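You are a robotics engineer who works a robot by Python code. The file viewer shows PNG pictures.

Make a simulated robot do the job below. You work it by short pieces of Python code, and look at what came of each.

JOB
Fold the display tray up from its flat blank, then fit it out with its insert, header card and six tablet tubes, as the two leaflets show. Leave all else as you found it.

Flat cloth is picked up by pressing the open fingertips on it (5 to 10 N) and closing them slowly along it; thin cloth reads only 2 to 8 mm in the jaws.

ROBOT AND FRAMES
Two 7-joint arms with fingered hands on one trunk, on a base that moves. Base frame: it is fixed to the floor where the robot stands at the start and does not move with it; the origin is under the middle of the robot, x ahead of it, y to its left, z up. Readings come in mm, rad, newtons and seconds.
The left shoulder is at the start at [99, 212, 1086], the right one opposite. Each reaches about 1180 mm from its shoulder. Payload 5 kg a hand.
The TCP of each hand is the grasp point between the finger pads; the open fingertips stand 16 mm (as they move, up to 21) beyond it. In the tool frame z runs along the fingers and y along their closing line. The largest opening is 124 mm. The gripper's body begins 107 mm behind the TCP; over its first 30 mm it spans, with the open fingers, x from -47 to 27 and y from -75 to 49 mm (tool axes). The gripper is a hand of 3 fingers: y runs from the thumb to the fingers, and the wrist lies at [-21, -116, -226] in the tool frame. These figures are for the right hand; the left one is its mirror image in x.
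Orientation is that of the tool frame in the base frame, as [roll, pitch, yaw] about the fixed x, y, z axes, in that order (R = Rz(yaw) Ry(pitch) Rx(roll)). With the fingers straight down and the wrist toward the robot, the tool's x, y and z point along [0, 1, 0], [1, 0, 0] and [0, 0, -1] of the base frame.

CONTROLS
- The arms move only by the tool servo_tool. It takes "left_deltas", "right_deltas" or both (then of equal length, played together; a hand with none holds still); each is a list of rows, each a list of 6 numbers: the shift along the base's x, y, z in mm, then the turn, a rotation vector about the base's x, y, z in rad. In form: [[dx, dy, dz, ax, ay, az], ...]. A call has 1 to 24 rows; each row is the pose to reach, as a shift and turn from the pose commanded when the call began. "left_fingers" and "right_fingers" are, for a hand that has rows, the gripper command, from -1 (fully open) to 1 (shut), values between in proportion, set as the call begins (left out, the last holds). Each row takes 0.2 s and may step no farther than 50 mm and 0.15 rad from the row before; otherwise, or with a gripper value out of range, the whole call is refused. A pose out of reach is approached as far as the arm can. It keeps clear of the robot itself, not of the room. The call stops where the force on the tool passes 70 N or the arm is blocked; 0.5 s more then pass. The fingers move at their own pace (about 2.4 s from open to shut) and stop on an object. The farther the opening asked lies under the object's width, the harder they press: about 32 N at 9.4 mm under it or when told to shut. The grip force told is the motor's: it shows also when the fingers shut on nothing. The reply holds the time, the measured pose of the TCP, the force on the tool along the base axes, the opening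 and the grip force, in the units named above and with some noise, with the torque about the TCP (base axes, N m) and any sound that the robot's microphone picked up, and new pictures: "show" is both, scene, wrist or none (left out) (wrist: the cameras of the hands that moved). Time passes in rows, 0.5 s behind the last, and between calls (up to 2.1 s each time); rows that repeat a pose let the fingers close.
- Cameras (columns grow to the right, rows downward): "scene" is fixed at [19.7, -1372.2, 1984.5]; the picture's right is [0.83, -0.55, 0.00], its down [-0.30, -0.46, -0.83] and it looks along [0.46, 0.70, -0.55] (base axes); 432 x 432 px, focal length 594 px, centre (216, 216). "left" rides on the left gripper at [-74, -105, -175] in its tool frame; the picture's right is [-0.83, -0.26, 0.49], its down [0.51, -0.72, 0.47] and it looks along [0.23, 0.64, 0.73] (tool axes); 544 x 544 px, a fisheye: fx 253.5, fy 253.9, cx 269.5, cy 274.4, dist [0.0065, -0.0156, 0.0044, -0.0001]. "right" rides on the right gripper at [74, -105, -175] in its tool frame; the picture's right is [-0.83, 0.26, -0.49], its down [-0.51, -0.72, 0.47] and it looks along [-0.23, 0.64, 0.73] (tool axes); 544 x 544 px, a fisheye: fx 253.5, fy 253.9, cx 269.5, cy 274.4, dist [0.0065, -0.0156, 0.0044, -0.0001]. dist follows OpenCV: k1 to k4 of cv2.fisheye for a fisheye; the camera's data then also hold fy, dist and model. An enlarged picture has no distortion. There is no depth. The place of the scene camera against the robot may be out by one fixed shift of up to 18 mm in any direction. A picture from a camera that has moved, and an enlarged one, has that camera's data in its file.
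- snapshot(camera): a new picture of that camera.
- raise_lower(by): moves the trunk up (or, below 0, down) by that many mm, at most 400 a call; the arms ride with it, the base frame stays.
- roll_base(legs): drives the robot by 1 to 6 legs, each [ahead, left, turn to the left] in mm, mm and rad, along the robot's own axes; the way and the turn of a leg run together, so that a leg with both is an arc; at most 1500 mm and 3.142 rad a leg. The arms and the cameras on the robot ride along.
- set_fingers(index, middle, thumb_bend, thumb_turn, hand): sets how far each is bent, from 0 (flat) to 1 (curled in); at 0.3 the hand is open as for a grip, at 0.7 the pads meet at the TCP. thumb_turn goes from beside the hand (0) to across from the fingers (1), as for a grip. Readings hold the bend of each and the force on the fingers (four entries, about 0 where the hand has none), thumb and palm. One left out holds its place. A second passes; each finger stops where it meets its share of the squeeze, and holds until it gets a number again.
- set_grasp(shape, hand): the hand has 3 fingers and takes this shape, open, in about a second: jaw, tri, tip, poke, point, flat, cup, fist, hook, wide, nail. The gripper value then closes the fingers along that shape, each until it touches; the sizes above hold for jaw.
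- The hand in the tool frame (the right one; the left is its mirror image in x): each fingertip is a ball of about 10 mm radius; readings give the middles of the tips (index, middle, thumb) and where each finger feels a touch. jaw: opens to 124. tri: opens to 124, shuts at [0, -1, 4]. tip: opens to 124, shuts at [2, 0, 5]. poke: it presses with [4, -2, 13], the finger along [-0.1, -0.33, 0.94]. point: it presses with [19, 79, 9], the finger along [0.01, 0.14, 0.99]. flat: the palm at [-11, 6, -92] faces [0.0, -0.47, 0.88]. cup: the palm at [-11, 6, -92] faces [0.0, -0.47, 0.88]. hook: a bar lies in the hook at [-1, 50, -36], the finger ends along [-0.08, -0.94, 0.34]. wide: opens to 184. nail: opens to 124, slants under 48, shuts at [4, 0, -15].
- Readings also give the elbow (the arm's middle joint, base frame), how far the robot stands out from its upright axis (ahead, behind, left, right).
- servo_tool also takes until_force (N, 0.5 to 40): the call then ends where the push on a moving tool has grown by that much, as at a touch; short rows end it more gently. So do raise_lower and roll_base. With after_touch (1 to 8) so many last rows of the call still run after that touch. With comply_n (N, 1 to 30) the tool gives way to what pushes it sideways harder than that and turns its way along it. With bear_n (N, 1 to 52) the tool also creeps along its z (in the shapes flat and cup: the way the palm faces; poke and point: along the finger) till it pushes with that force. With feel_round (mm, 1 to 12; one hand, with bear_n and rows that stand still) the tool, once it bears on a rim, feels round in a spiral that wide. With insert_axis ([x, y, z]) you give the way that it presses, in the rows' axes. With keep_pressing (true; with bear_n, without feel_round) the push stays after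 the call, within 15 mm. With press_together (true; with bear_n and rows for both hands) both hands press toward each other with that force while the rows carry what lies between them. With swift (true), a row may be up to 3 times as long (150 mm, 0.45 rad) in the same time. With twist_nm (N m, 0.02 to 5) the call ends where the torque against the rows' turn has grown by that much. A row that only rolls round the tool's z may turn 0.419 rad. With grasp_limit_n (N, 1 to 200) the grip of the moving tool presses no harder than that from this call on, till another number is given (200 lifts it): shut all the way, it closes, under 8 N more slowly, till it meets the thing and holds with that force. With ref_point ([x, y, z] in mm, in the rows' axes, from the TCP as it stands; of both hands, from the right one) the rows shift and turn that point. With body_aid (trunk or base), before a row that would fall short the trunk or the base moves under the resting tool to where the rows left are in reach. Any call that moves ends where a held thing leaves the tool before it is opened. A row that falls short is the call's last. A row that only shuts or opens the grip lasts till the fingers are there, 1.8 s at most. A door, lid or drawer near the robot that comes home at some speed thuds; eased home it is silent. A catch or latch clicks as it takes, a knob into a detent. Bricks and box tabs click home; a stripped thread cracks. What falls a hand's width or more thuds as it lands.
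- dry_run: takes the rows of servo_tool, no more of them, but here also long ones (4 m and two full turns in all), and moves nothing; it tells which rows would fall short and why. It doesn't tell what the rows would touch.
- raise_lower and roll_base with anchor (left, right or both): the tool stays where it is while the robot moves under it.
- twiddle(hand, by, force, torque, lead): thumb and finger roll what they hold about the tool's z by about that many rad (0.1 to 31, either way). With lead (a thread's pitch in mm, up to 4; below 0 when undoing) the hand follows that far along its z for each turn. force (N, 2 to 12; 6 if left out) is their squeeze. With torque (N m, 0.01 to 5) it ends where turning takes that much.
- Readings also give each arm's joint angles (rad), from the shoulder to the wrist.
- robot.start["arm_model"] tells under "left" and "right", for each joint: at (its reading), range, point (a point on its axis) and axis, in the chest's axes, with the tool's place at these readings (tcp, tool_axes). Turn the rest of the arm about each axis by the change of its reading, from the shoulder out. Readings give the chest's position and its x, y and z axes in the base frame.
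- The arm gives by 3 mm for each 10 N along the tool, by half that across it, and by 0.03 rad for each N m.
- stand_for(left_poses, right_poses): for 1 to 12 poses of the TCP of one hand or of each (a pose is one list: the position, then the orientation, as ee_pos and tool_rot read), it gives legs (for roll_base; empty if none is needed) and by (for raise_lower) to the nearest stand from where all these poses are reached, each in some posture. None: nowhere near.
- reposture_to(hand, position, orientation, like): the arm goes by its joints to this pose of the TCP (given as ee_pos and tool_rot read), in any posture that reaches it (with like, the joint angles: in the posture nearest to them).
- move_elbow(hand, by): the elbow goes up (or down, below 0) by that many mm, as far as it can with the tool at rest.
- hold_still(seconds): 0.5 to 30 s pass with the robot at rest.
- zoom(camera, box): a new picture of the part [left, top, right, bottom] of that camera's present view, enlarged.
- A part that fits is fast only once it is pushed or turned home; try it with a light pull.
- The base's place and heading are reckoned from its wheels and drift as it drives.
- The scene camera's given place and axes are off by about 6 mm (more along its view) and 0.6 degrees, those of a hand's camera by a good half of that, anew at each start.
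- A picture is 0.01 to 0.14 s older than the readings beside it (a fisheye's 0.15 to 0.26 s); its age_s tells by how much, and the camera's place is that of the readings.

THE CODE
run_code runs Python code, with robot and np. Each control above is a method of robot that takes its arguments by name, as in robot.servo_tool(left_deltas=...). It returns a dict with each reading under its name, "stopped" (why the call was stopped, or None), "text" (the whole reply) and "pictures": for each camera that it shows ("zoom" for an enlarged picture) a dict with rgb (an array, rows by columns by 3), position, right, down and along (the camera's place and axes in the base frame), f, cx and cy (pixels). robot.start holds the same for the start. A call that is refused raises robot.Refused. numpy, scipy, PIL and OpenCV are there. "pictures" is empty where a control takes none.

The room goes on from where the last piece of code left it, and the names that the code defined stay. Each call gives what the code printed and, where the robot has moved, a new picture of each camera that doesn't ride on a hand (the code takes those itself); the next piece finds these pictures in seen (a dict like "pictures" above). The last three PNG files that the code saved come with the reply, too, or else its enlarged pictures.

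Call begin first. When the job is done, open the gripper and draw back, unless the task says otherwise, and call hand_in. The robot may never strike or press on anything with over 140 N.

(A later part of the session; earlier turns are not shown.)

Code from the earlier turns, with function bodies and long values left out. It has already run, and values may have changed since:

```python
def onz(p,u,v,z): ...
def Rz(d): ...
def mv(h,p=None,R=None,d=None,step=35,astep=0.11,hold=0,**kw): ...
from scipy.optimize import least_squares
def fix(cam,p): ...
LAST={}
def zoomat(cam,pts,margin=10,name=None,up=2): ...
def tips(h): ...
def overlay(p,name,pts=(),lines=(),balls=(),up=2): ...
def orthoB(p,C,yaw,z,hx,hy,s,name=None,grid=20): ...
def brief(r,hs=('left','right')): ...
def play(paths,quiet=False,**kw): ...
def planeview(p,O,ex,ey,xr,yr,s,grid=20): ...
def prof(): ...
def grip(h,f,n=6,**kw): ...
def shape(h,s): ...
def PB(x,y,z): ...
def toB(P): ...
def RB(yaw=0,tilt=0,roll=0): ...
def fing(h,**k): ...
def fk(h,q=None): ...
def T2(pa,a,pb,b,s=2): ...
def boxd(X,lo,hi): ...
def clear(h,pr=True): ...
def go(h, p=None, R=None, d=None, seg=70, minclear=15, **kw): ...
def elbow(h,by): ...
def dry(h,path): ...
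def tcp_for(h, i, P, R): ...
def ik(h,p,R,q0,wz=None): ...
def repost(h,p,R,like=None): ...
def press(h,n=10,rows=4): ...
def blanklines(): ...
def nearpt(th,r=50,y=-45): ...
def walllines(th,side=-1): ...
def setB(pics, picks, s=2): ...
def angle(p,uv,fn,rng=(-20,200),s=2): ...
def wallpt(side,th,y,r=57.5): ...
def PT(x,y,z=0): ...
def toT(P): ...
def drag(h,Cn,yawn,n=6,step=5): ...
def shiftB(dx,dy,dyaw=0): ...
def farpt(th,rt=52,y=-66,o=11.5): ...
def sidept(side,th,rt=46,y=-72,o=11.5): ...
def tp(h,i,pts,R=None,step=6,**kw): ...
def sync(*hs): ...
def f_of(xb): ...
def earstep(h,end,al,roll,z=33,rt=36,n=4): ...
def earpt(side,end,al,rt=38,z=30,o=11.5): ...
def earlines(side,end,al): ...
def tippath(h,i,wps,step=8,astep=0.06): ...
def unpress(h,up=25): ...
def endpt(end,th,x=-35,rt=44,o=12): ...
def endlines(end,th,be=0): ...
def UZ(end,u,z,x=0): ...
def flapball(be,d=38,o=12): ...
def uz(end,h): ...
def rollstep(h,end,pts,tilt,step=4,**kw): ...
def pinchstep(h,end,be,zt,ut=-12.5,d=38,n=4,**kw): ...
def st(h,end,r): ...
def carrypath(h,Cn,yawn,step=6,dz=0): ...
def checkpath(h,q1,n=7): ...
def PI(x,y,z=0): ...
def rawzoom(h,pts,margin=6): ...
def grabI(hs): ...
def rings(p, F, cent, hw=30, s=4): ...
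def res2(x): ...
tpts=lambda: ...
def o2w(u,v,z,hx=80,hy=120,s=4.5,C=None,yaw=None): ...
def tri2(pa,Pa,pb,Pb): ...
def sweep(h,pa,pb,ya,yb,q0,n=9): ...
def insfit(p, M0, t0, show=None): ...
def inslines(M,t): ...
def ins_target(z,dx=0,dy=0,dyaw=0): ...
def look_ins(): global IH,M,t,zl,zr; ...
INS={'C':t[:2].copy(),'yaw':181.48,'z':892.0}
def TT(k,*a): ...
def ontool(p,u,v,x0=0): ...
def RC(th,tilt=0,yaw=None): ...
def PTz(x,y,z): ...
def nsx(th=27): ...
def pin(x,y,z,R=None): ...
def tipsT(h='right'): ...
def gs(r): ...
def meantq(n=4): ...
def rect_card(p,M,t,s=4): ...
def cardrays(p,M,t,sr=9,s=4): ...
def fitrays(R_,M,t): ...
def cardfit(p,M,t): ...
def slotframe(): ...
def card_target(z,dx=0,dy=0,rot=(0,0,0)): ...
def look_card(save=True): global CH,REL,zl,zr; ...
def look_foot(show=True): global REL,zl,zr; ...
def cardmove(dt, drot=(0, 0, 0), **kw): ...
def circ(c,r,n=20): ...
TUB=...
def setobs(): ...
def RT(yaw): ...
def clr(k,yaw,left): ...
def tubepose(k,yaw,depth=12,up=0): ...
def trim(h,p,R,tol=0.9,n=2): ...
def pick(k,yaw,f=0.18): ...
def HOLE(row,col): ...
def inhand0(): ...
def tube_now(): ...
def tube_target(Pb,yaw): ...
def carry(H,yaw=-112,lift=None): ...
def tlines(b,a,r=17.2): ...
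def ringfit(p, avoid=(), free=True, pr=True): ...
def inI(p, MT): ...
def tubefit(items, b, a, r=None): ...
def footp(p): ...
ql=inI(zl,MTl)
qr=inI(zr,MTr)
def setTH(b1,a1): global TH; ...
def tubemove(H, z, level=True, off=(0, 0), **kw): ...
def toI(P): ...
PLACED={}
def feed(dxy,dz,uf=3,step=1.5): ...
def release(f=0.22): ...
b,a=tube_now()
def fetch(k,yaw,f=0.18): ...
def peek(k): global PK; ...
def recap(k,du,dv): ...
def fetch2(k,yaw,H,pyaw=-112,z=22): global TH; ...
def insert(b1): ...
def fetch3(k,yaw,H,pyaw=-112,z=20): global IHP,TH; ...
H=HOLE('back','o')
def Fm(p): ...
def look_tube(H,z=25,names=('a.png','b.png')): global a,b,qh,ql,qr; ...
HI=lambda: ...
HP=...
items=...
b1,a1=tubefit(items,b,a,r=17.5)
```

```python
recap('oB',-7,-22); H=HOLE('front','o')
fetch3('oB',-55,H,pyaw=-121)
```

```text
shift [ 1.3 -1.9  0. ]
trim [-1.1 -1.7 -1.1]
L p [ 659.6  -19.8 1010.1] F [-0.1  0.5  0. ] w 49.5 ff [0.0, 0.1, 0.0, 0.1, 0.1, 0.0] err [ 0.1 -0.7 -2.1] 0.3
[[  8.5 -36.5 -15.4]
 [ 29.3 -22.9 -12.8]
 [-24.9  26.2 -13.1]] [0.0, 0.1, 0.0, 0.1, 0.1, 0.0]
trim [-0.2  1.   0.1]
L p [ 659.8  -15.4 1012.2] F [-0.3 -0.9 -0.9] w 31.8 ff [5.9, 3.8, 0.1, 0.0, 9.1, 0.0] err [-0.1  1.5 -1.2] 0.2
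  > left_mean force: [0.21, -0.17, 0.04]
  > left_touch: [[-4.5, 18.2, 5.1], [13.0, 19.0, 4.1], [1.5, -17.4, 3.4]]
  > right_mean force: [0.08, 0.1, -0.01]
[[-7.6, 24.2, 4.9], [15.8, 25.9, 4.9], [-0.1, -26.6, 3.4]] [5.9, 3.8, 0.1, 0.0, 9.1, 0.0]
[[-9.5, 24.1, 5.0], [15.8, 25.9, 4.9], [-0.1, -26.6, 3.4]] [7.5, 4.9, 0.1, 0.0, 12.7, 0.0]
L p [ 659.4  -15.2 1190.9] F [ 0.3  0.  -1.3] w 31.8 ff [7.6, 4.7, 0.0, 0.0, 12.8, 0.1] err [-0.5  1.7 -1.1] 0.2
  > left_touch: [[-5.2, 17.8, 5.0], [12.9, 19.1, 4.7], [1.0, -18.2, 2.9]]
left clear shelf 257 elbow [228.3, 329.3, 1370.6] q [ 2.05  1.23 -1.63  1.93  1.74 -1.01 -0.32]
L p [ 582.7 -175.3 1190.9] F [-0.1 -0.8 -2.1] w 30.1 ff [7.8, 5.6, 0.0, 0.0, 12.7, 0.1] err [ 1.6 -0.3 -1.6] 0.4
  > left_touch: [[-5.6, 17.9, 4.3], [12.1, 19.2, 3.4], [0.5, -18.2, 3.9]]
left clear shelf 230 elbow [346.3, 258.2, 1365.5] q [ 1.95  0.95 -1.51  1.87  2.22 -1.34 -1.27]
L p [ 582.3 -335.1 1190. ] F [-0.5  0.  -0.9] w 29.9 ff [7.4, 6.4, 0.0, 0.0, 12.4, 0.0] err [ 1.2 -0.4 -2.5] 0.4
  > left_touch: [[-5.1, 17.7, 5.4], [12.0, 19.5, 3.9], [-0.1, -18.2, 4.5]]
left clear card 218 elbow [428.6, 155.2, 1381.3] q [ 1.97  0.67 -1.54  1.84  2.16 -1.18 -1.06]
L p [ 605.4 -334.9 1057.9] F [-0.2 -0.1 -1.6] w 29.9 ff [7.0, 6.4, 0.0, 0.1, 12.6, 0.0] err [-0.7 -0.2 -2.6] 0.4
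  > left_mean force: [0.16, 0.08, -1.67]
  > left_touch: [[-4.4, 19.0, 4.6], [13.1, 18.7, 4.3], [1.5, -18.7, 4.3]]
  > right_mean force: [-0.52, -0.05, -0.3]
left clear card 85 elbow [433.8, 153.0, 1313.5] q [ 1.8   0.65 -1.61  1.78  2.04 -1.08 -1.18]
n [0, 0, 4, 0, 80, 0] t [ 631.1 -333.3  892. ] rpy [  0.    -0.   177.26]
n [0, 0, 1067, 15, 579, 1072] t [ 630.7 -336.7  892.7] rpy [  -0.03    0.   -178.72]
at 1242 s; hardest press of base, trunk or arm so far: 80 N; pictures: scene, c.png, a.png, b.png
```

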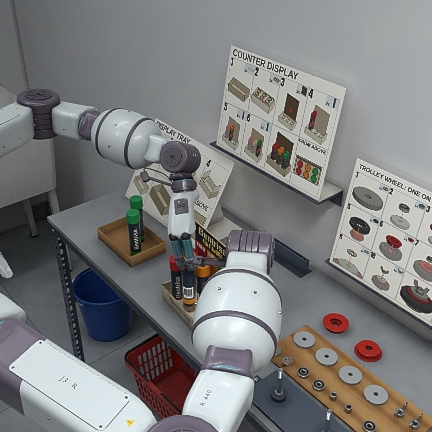

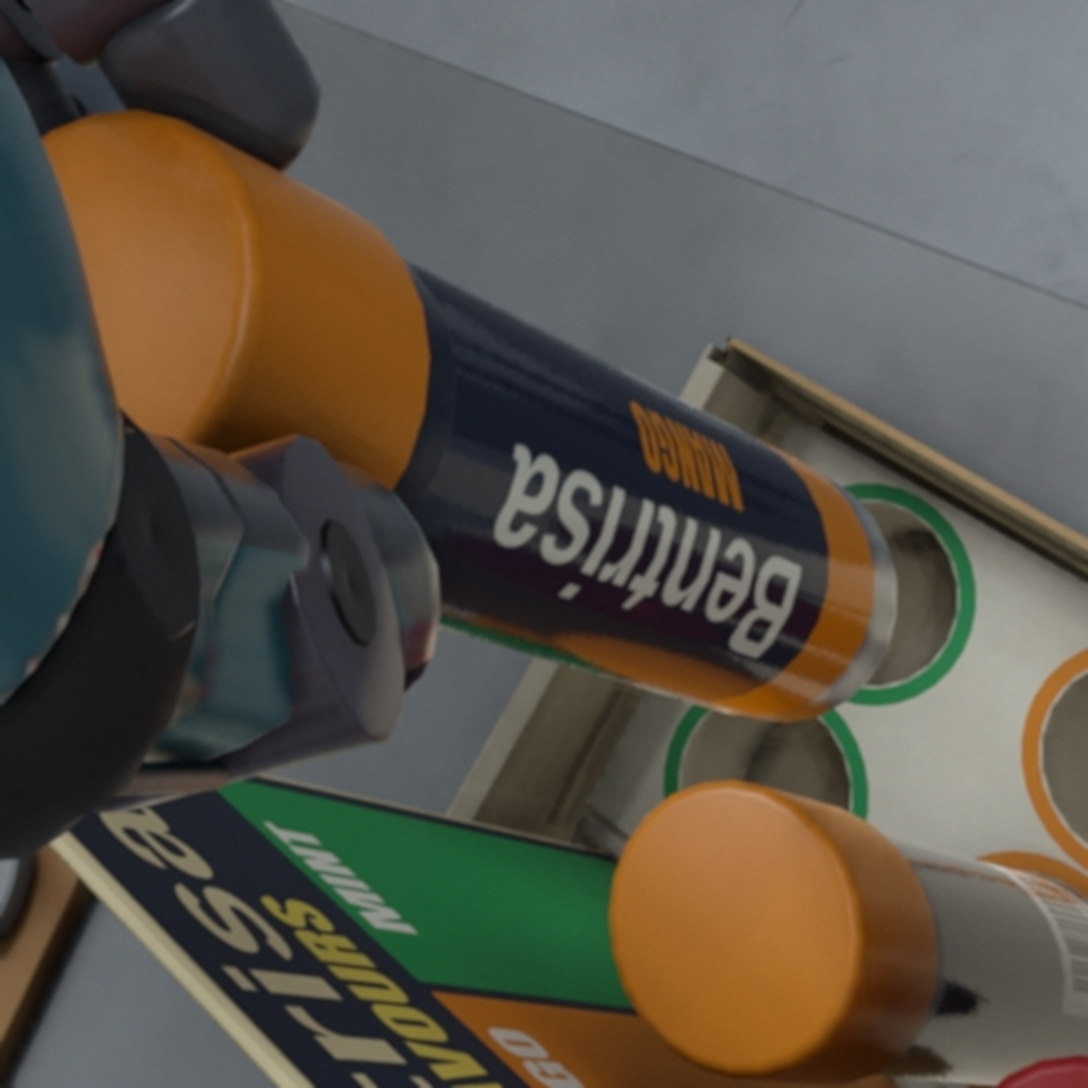

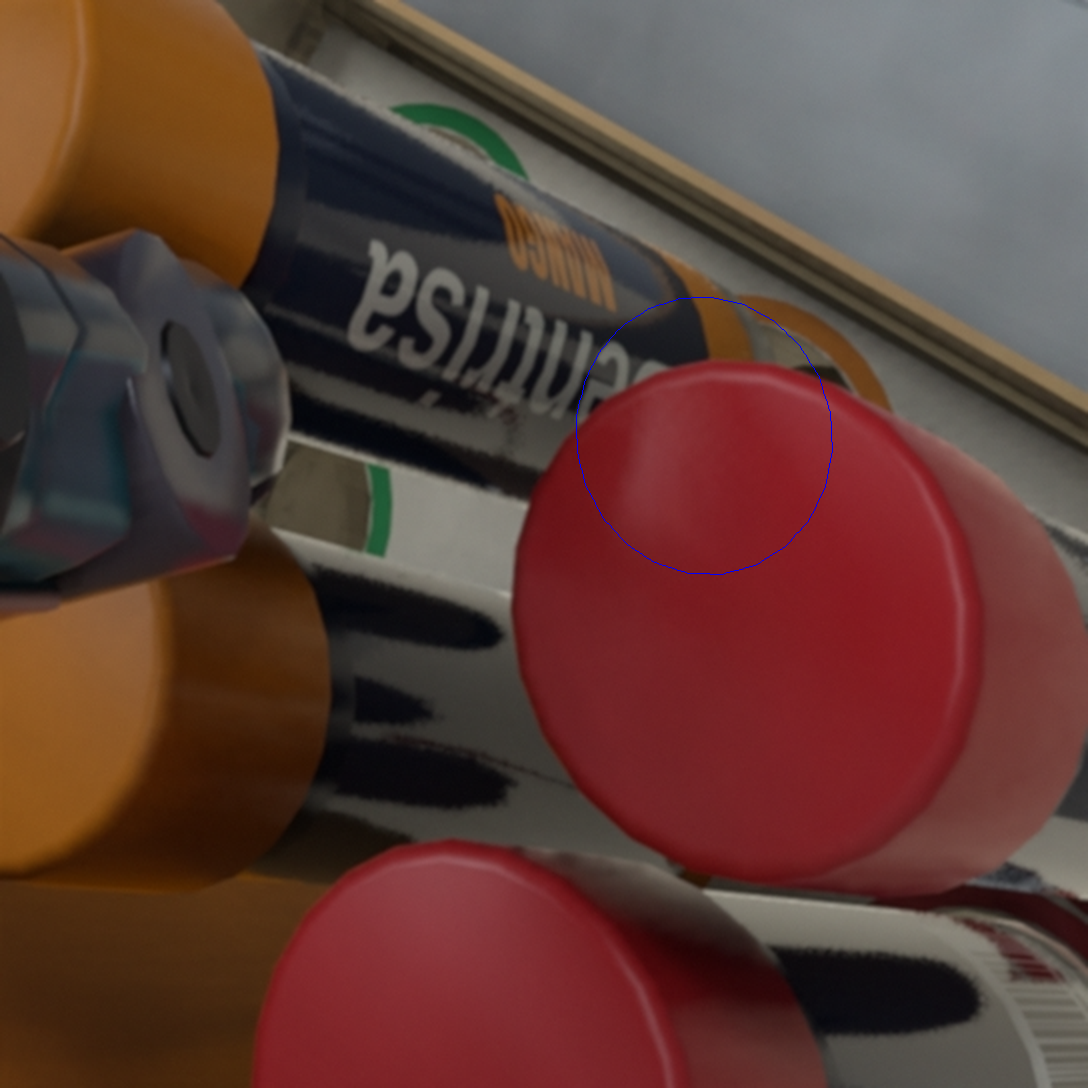

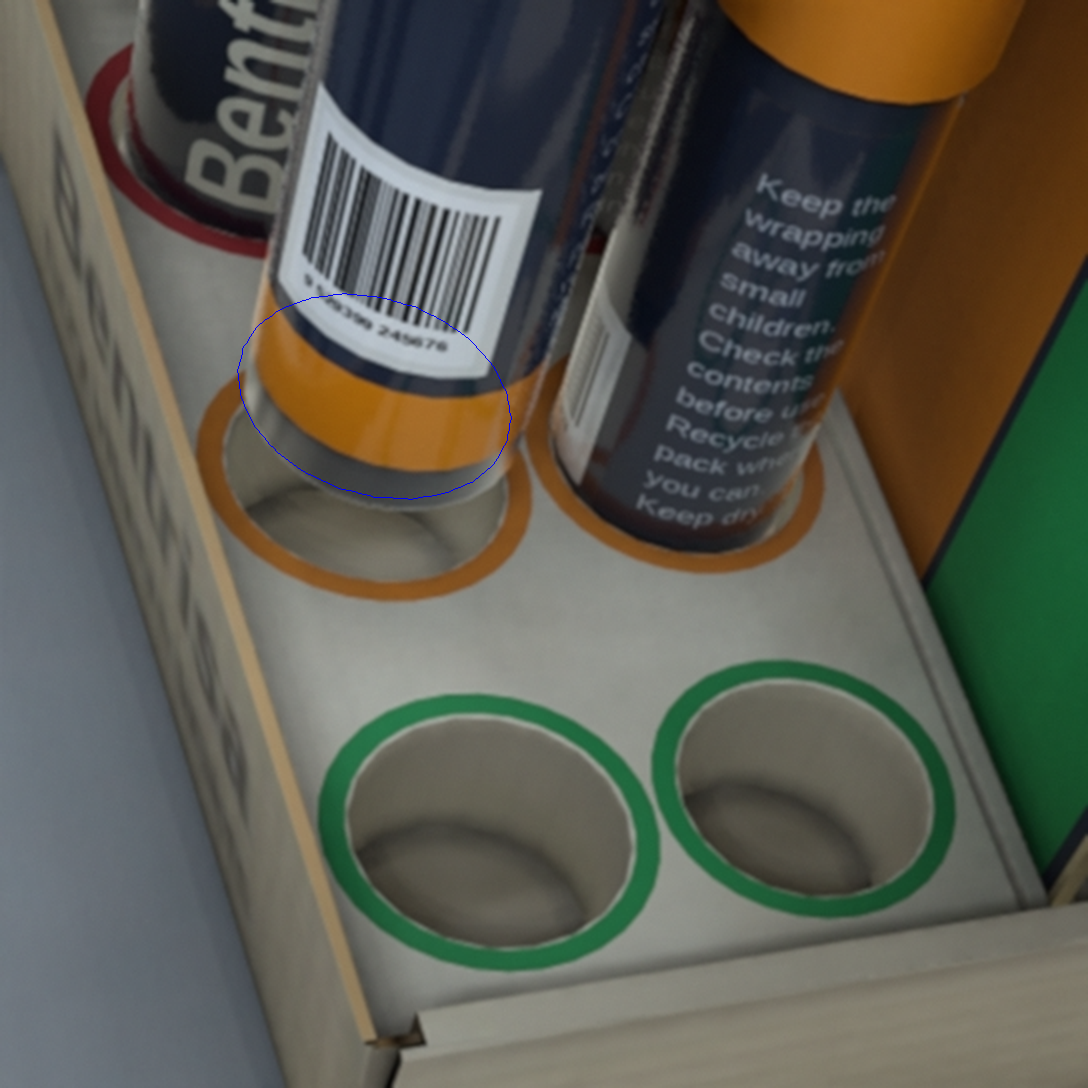

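```python
def manring(q,arcs,yawfix=None):
    # shift the (already roughly placed) picture so that the marked ring arcs fit; returns rigid correction
    def f(v):
        e=[]
        for (row,col,rad),pts in arcs:
            c=HOLE(row,col)
            for u,w in pts:
                X=onz(q,u/2,w/2,892); X=Rz(v[2])@(X-PI(0,0,0))+PI(0,0,0)+[v[0],v[1],0]; e.append(np.linalg.norm((X-c)[:2])-rad)
        return np.array(e)
    so=least_squares(f,[0,0,0]); print('ring corr',so.x.round(2),so.fun.round(1)); v=so.x
    def app(p):
        p=dict(p); p['position']=Rz(v[2])@(np.array(p['position'])-PI(0,0,0))+PI(0,0,0)+[v[0],v[1],0]
        for k in('right','down','along'): p[k]=Rz(v[2])@np.array(p[k])
        return p
    return app
app=manring(ql,[(('front','g',22.1),[(392,108),(440,103),(485,125),(525,172)]),(('back','g',22.1),[(391,480),(392,520),(384,553)]),(('front','o',22.1),[(745,296),(800,308),(850,345),(888,400)]),(('front','r',22.1),[(1020,907),(1075,920)][:0])])
ql=app(ql); qh=app(qh)
HP=[('foot',[(850,495),(880,530),(896,580),(894,630),(875,672),(842,703),(805,720)]),('side',[(415,266),(620,372),(790,456),(450,625),(600,672),(740,715)]),('cap',[(405,262),(424,305),(431,365),(421,430),(396,486)])]
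items=HI()+[(qr,'foot',[(243,385),(254,425),(290,468),(340,497),(400,510),(460,503),(503,478)]),(qr,'side',[(328,20),(290,170),(262,290),(250,345),(665,20),(600,220),(545,375)])]
b1,a1=tubefit(items,b,a,r=17.5); print(b1-H,a1.round(3)); setTH(b1,a1)
r=tubemove(H,11,step=5,hold=1); r=tubemove(H,4,step=3,hold=3,until_force=2,ff=0.6)
look_tube(H)
```

```text
ring corr [-0.68 -0.92 -3.98] [-0.3  0.3 -0.1 -0.   0.1  0.1 -0.2 -0.   0.1 -0.1  0. ]
r 17.0 res [-0.   0.2  0.1  0.2  0.1 -0.2 -0.1  0.   0.   0.5 -0.5 -0.3 -0.2  0.1  0.2  0.1  0.1 -0.   0.1 -0.1 -0.1 -0.1 -0.2 -0.2  0.  -1.3 -0.5 -0.1  0.   1.1  1.
  0.3]
[-2.11 -5.   21.98] [0.   0.02 1.  ]
L p [ 606.4 -332.1 1044.9] F [ 0.6  1.  -1.7] w 29.9 ff [6.8, 6.3, 0.0, 0.1, 12.6, 0.0] err [-0.5  0.6 -2.1] 0.3
  > left_touch: [[-4.6, 17.9, 4.7], [13.2, 19.8, 4.4], [1.4, -18.0, 3.6]]
foot [-1.   0.9  8.8] lean [ 0. -0.]
L p [ 606.  -332.5 1040.5] F [ 0.4  0.1 -1.5] w 29.9 ff [6.9, 6.3, 0.0, 0.0, 12.6, 0.1] err [-1.3  0.5 -0.8] 0.2
  > left_mean force: [-0.23, 0.34, -1.27]
  > left_touch: [[-4.6, 18.0, 5.2], [12.9, 20.3, 4.2], [1.1, -18.0, 4.1]]
  > right_mean force: [-0.05, 0.06, -0.05]
foot [-1.4  0.5  4.4] lean [ 0. -0.]
n [0, 0, 5, 0, 97, 25] t [ 629.5 -332.6  891.9] rpy [  -0.     -0.   -179.09]
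n [0, 0, 1090, 0, 153, 1105] t [ 630.5 -336.9  892.9] rpy [   0.07    0.03 -178.51]
at 1245 s; hardest press of base, trunk or arm so far: 80 N; pictures: scene, a.png, b.png
```

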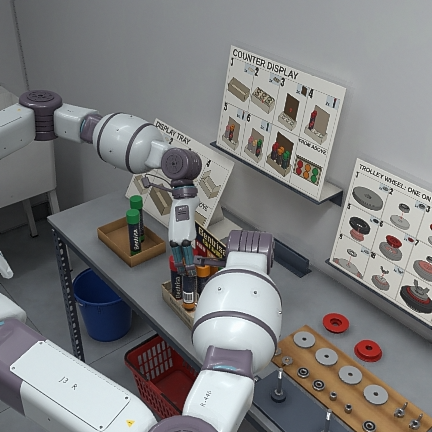

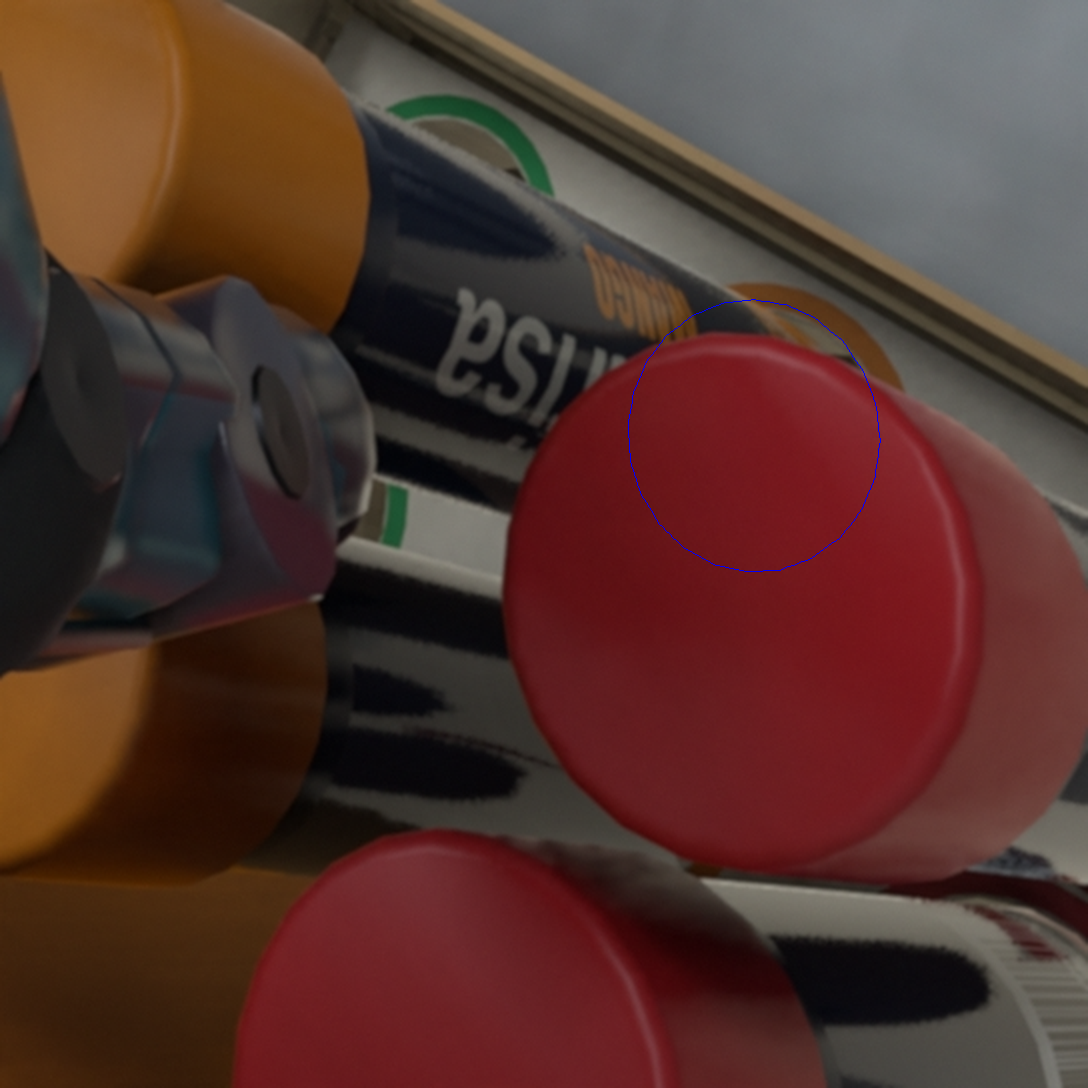

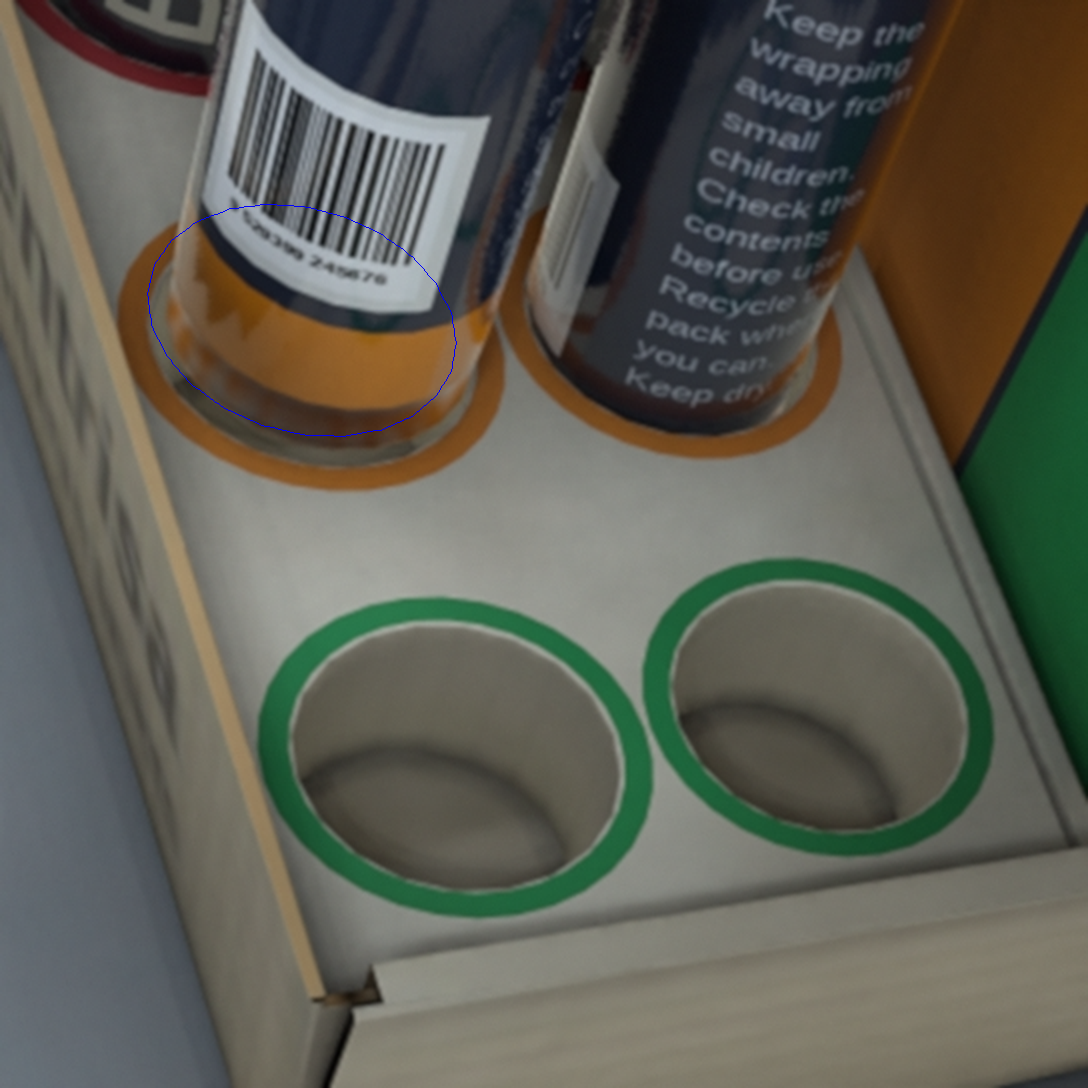

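```python
app=manring(ql,[(('front','g',22.1),[(388,108),(440,94),(495,110),(535,150),(553,195)]),(('back','g',22.1),[(408,490),(405,520),(400,546)]),(('front','o',22.1),[(735,287),(790,287),(840,310),(880,348),(902,388)])])
ql=app(ql); qh=app(qh)
items=HI()+[(qr,'foot',[(168,325),(183,368),(222,410),(280,442),(340,452),(400,444),(445,418)]),(qr,'side',[(225,20),(195,150),(174,270),(590,20),(540,180),(497,310)])]
b1,a1=tubefit(items,b,a,r=17.5); print(b1-H,a1.round(3)); setTH(b1,a1)
insert(b1)
zoomat('right',np.array([H+[0,0,170],H+[45,60,120],H]),12,'c.png');
```

```text
ring corr [-0.77 -0.44 -0.43] [-0.2  0.1  0.  -0.  -0.   0.2 -0.1 -0.1 -0.1  0.2  0.1 -0.  -0.2]
r 17.0 res [ 0.5  0.8  0.6  0.6  0.3 -0.2 -0.4 -0.1  0.2  0.9 -0.7 -0.7 -0.8 -0.1  0.1  0.1  0.1  0.  -0.7 -0.6 -0.4 -0.1 -0.1 -0.   0.  -0.7 -0.3 -0.6  0.8  0.9  0.7]
[-0.18 -1.32  3.66] [-0.  0.  1.]
L p [ 608.  -329.9 1028.4] F [ 0.   0.  -0.7] w 30.1 ff [7.6, 5.7, 0.0, 0.1, 12.3, 0.0] err [ 0.6  2.  -2.3] 0.2
  > left_touch: [[-5.2, 17.5, 4.6], [12.4, 19.3, 5.0], [1.1, -18.0, 3.8]]
foot [ 1.8  1.3 -8.4] lean [-0.  0.] [7.6, 5.7, 0.0, 0.1, 12.3, 0.0]
L p [ 607.  -331.3 1009.3] F [-0.1 -0.9  0.3] w 29.9 ff [7.8, 6.2, 0.0, 0.0, 13.1, 0.0] err [0.3 1.1 5.2] 0.2
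STOPPED stopped in row 13 (left hand): the force on the tool changed by as much as was asked; the commanded pose now lies on the row's line, as far along as the tool got
  > left_touch: [[-5.2, 18.1, 4.8], [12.7, 18.4, 4.0], [0.3, -17.5, 4.1]]
  > stopped in row 13 (left hand): the force on the tool changed by as much as was asked; the commanded pose now lies on the row's line, as far along as the tool got
foot [  0.8  -0.1 -27.5] lean [-0.  0.] [7.8, 6.2, 0.0, 0.0, 13.1, 0.0]
n [0, 0, 0, 0, 12, 51] t [ 629.9 -332.5  892. ] rpy [   0.      0.   -178.02]
n [0, 0, 1092, 0, 47, 1075] t [ 630.4 -337.1  893.9] rpy [  -0.01   -0.01 -178.61]
at 1250 s; hardest press of base, trunk or arm so far: 80 N; pictures: scene, a.png, b.png, c.png
```

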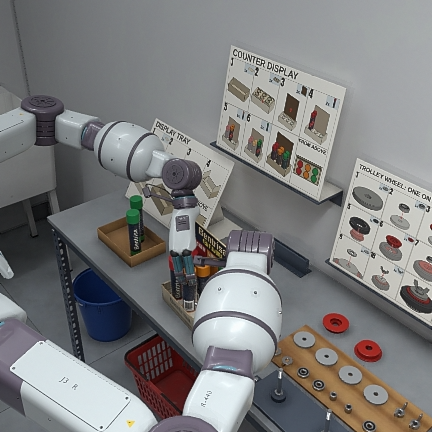

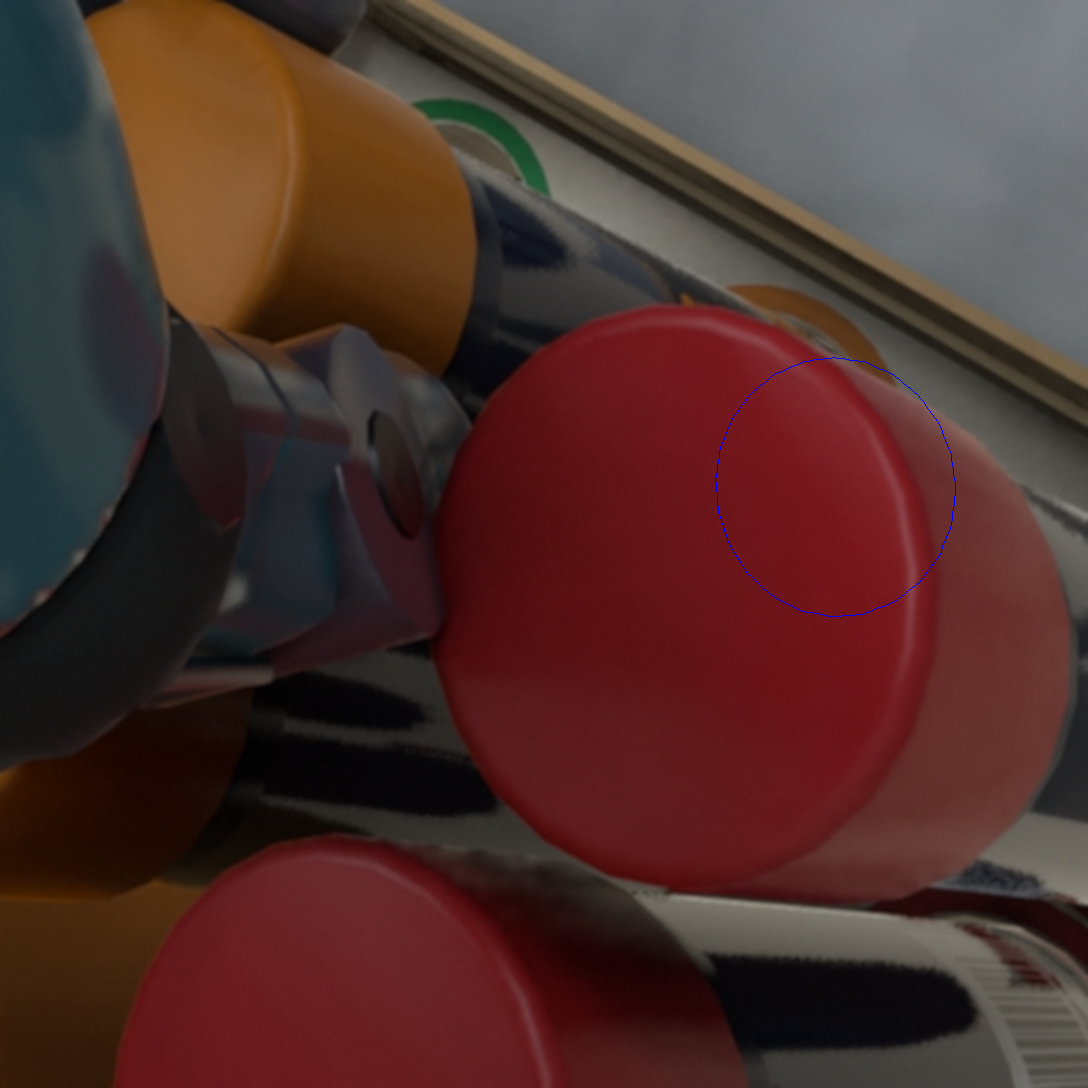

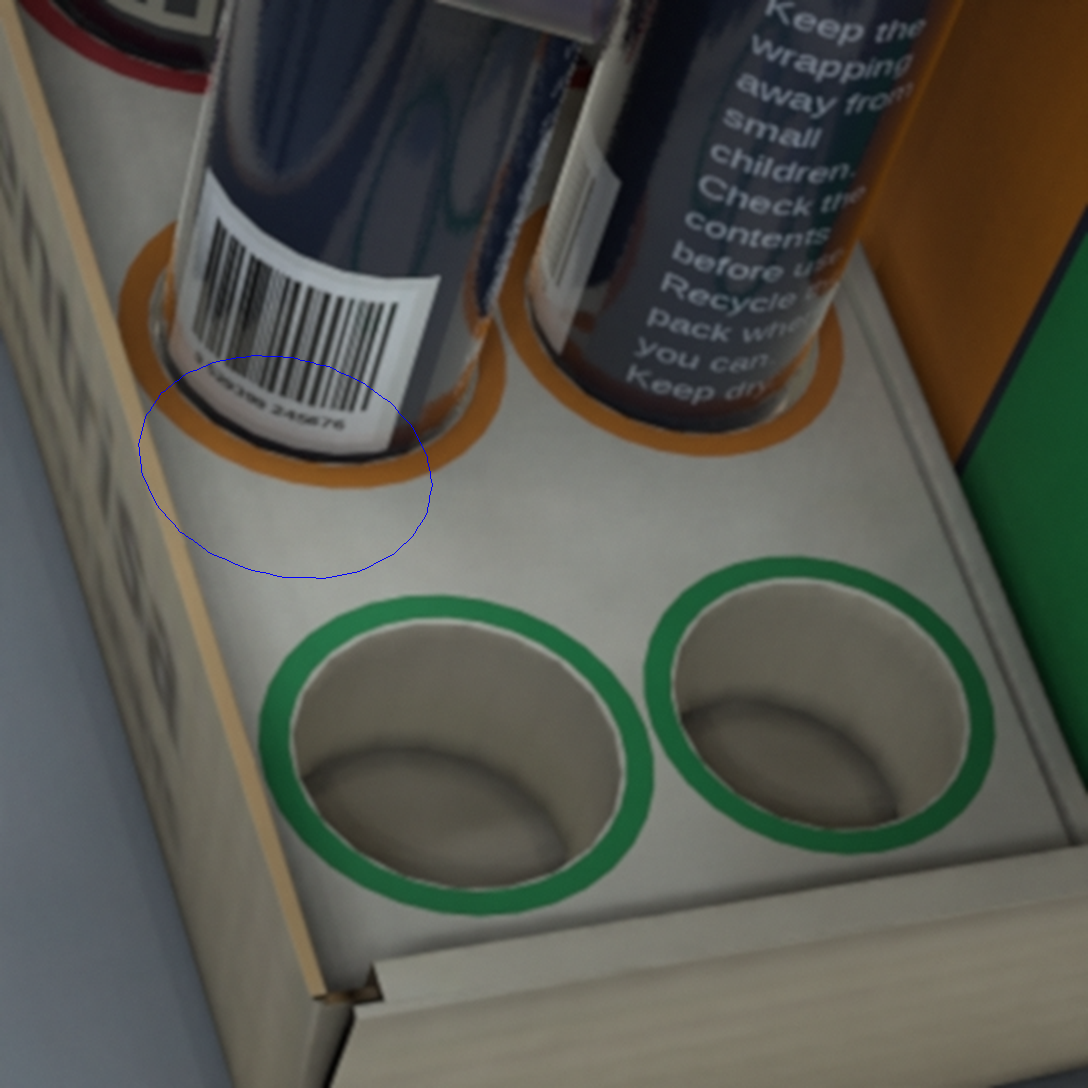

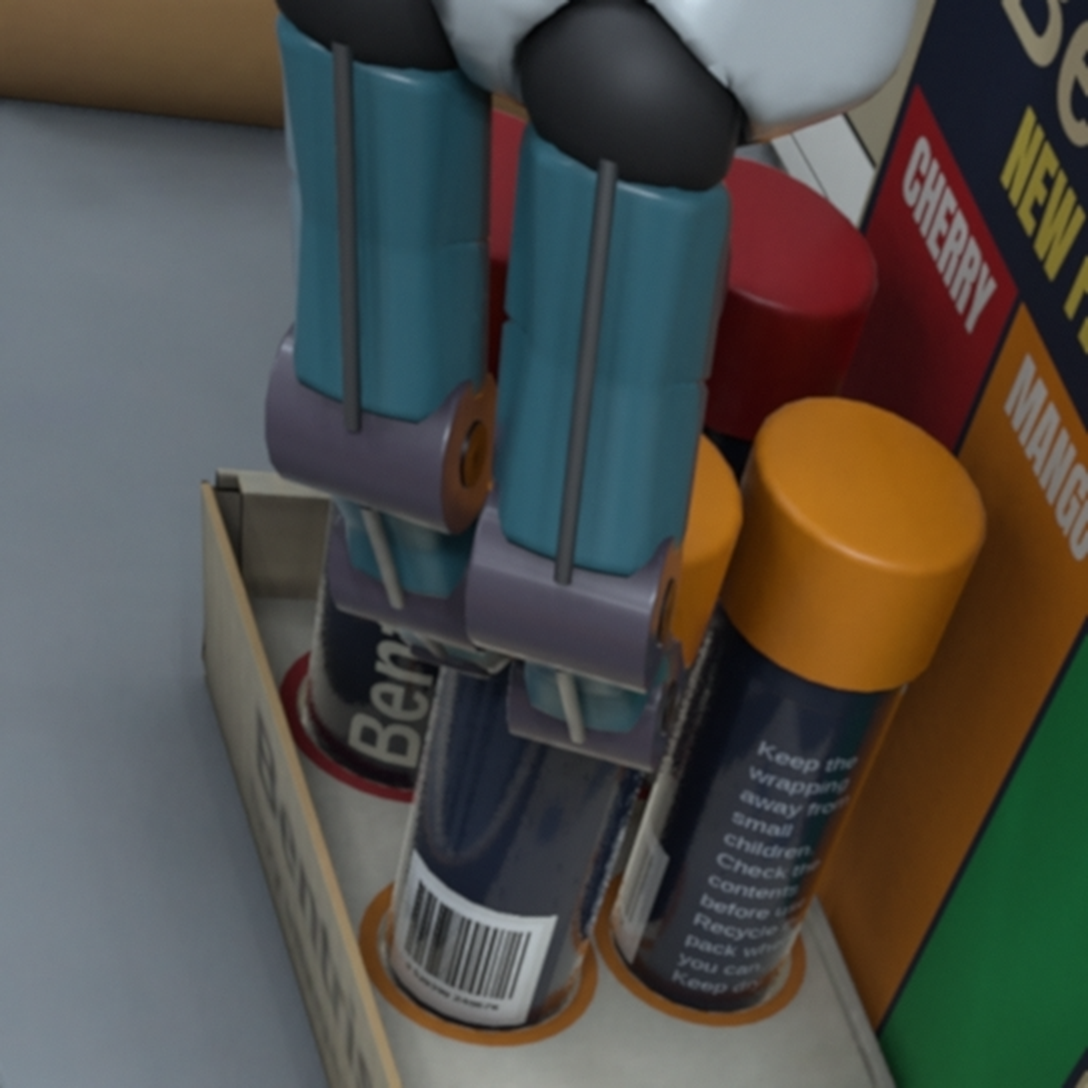

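```python
release(0.29); PLACED['of']=(H-[0,0,30],np.array([0,0,1.])); INS['C']=np.array([630.6,-337.2]); INS['yaw']=181.4
sync('right'); mv('right',d=[0,-25,15],step=15)
fetch('gA',-50,f=0.12)
```

```text
[[-8.8, 32.7, 4.6], [15.1, 31.8, 4.6], [-0.3, -33.4, 3.2]] [0.0, 0.0, 0.0, 0.0, 0.1, 0.0]
L p [ 580.8 -332.6 1099. ] F [-0.5  0.8  0.3] w 44.5 ff [0.0, 0.1, 0.0, 0.0, 0.1, 0.0] err [-1.  -1.3 -0.3] 0.1
R p [ 615.8 -600.  1103.4] F [ 0.2  0.1 -1.1] w 24.1 ff [0.1, 0.0, 0.1, 0.0, 0.0, 0.1] err [ 1.6 -0.3 -2.3] 0.1
L p [ 574.1 -332.5 1129.1] F [-0.3  0.   0.8] w 52.2 ff [0.1, 0.0, 0.0, 0.0, 0.1, 0.0] err [ 2.3 -1.2 -0.9] 0.1
left clear card 161 elbow [429.6, 163.0, 1351.3] q [ 1.9   0.68 -1.58  1.88  2.08 -1.13 -1.07]
L p [ 606.8  -16.8 1096.8] F [-0.3 -0.5 -0.9] w 52.5 ff [0.1, 0.0, 0.0, 0.1, 0.1, 0.0] err [ 0.3 -0.6  0.3] 0.3
left clear tubegA 203 elbow [183.3, 347.9, 1346.7] q [ 2.    1.34 -1.75  2.11  1.51 -0.86 -0.12]
at 1263 s; hardest press of base, trunk or arm so far: 80 N; pictures: scene, a.png, b.png
```

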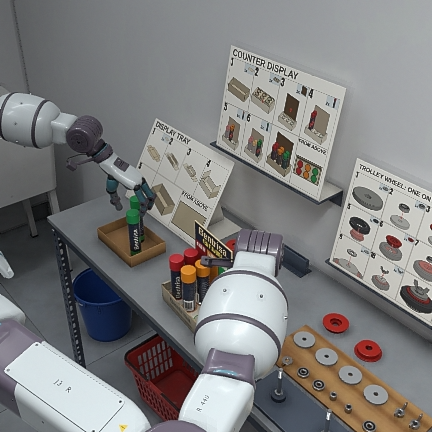

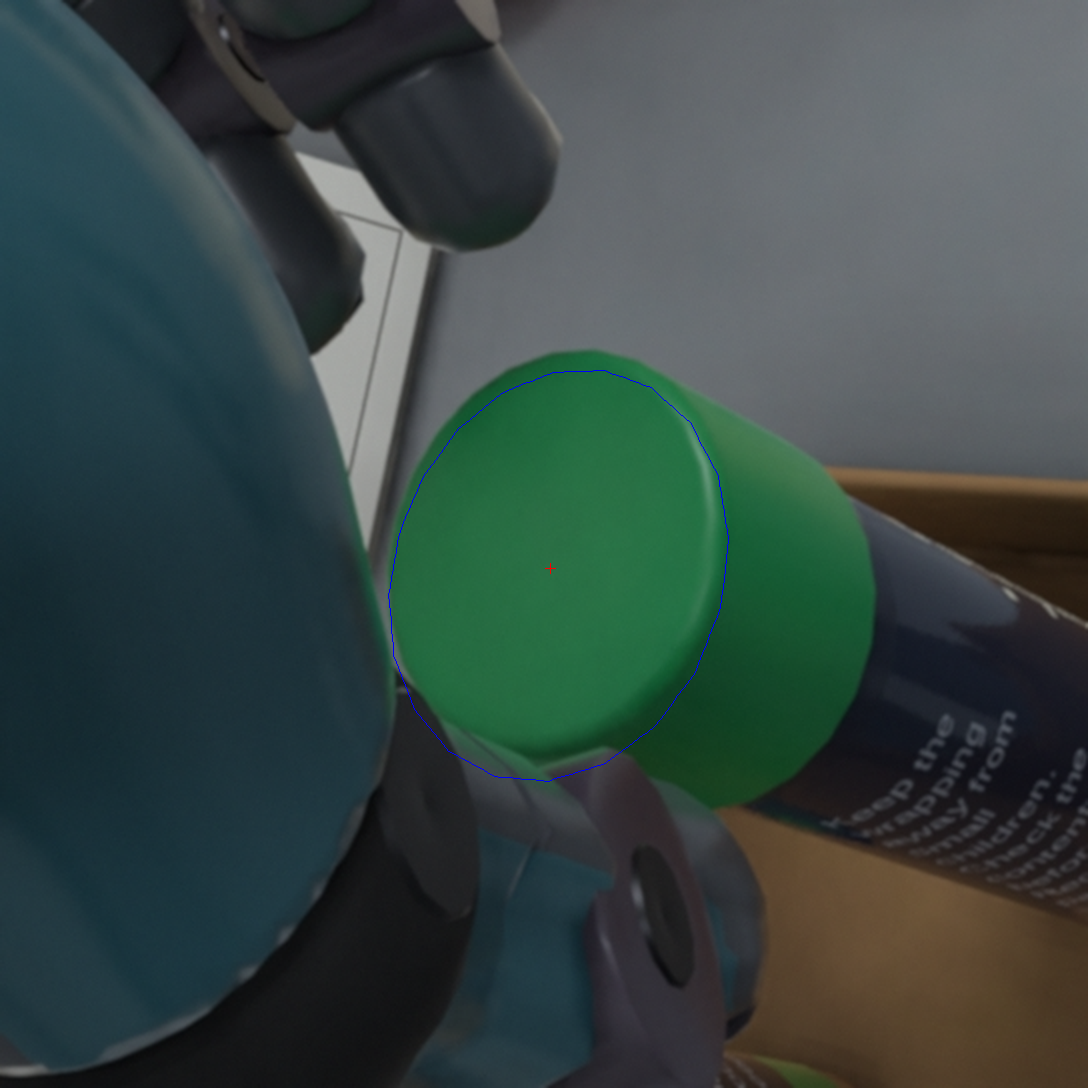

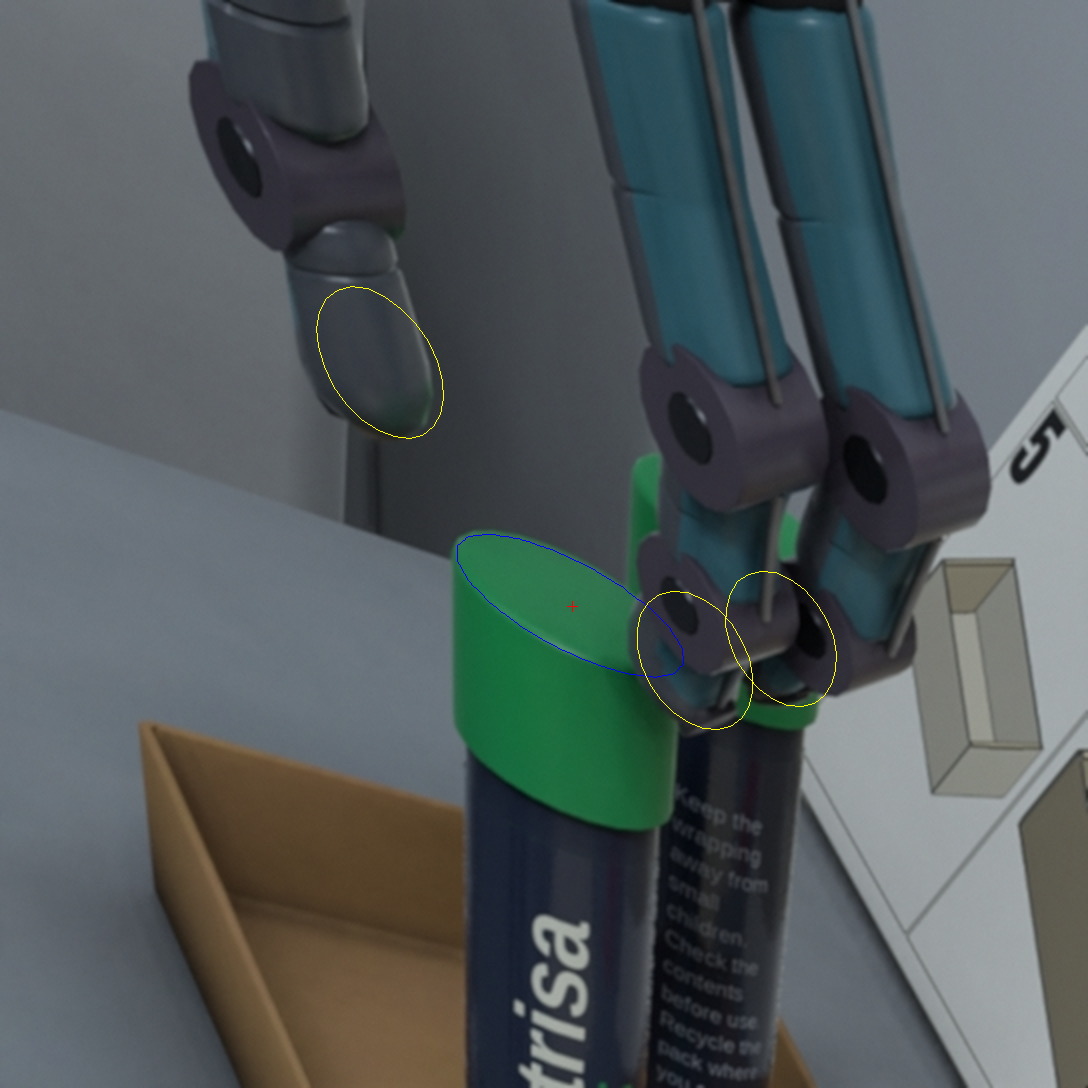

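```python
recap('gA',3,-17); H=HOLE('back','g')
try:
    fetch3('gA',-50,H,pyaw=-112)
except Exception as e:
    print('ERR',repr(e))
```

```text
shift [ 0.2 -1.6  0. ]
trim [ 0.4 -1.  -0.2]
L p [ 606.7  -17.8 1011.3] F [-0.2 -0.1  0. ] w 50.6 ff [0.1, 0.0, 0.0, 0.1, 0.0, 0.0] err [ 0.8 -0.1  0.4] 0.3
[[ 12.6 -33.8 -14.7]
 [ 30.  -18.4 -11.3]
 [-27.1  25.8 -12.5]] [0.1, 0.0, 0.0, 0.1, 0.0, 0.0]
trim [-0.  -0.  -0.2]
L p [ 606.8  -18.  1011.3] F [-0.2  0.3 -0.3] w 32.1 ff [4.3, 4.0, 0.0, 0.1, 8.8, 0.0] err [ 0.9 -0.3  0.4] 0.2
  > left_mean force: [0.19, -0.09, 0.0]
  > left_touch: [[-6.1, 18.7, 6.0], [11.2, 19.0, 3.9], [0.2, -17.5, 2.8]]
  > right_mean force: [-0.02, 0.09, 0.11]
[[-9.7, 25.4, 4.7], [16.1, 26.3, 5.1], [0.1, -26.1, 3.1]] [4.3, 4.0, 0.0, 0.1, 8.8, 0.0]
[[-7.9, 23.7, 4.4], [16.1, 26.3, 5.1], [0.1, -26.0, 4.0]] [7.6, 5.0, 0.1, 0.0, 12.9, 0.1]
L p [ 606.8  -17.6 1192.9] F [-0.1 -0.1 -0.7] w 30.8 ff [7.6, 6.1, 0.1, 0.1, 13.2, 0.0] err [0.9 0.1 0.9] 0.3
  > left_touch: [[-5.0, 17.8, 4.8], [12.4, 19.0, 5.1], [0.6, -17.7, 3.8]]
left clear tubegB 304 elbow [186.7, 345.7, 1366.6] q [ 2.14  1.32 -1.68  2.09  1.65 -1.02 -0.13]
L p [ 625.8 -175.1 1193.4] F [ 0.8 -0.3 -1.9] w 30.8 ff [6.6, 6.7, 0.1, 0.0, 12.6, 0.0] err [-0.5 -0.1  0.9] 0.3
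  > left_touch: [[-5.1, 17.7, 4.7], [13.0, 18.2, 4.8], [2.2, -18.6, 3.0]]
left clear shelf 206 elbow [352.9, 250.1, 1371.5] q [ 1.96  0.92 -1.53  1.79  2.18 -1.27 -1.18]
L p [ 626.  -392.9 1190.6] F [-0.2 -0.2 -1.7] w 29.8 ff [7.7, 6.3, 0.0, 0.0, 13.3, 0.0] err [-0.3  0.9 -1.9] 0.2
  > left_touch: [[-5.4, 17.9, 5.0], [11.4, 19.2, 5.0], [1.1, -18.3, 4.0]]
left clear shelf 204 elbow [457.6, 109.4, 1398.5] q [ 2.    0.55 -1.59  1.72  2.1  -1.08 -0.92]
L p [ 651.2 -392.3 1061. ] F [-0.5  0.  -1.2] w 29.8 ff [7.7, 6.1, 0.0, 0.0, 13.0, 0.0] err [-0.1  1.5  0.5] 0.2
  > left_mean force: [0.1, -0.16, -1.5]
  > left_touch: [[-4.7, 18.2, 4.6], [12.2, 19.6, 4.4], [0.7, -18.2, 3.9]]
  > right_mean force: [-0.07, 0.11, -0.05]
left clear card 82 elbow [469.0, 100.4, 1329.1] q [ 1.85  0.53 -1.66  1.66  2.01 -0.97 -1.03]
n [0, 11, 0, 0, 116, 0] t [ 631.4 -329.   892.5] rpy [  -0.     -0.   -179.02]
n [0, 0, 631, 0, 26, 991] t [ 630.2 -336.6  892.2] rpy [  -0.01   -0.02 -178.53]
at 1291 s; hardest press of base, trunk or arm so far: 80 N; pictures: scene, c.png, a.png, b.png
```

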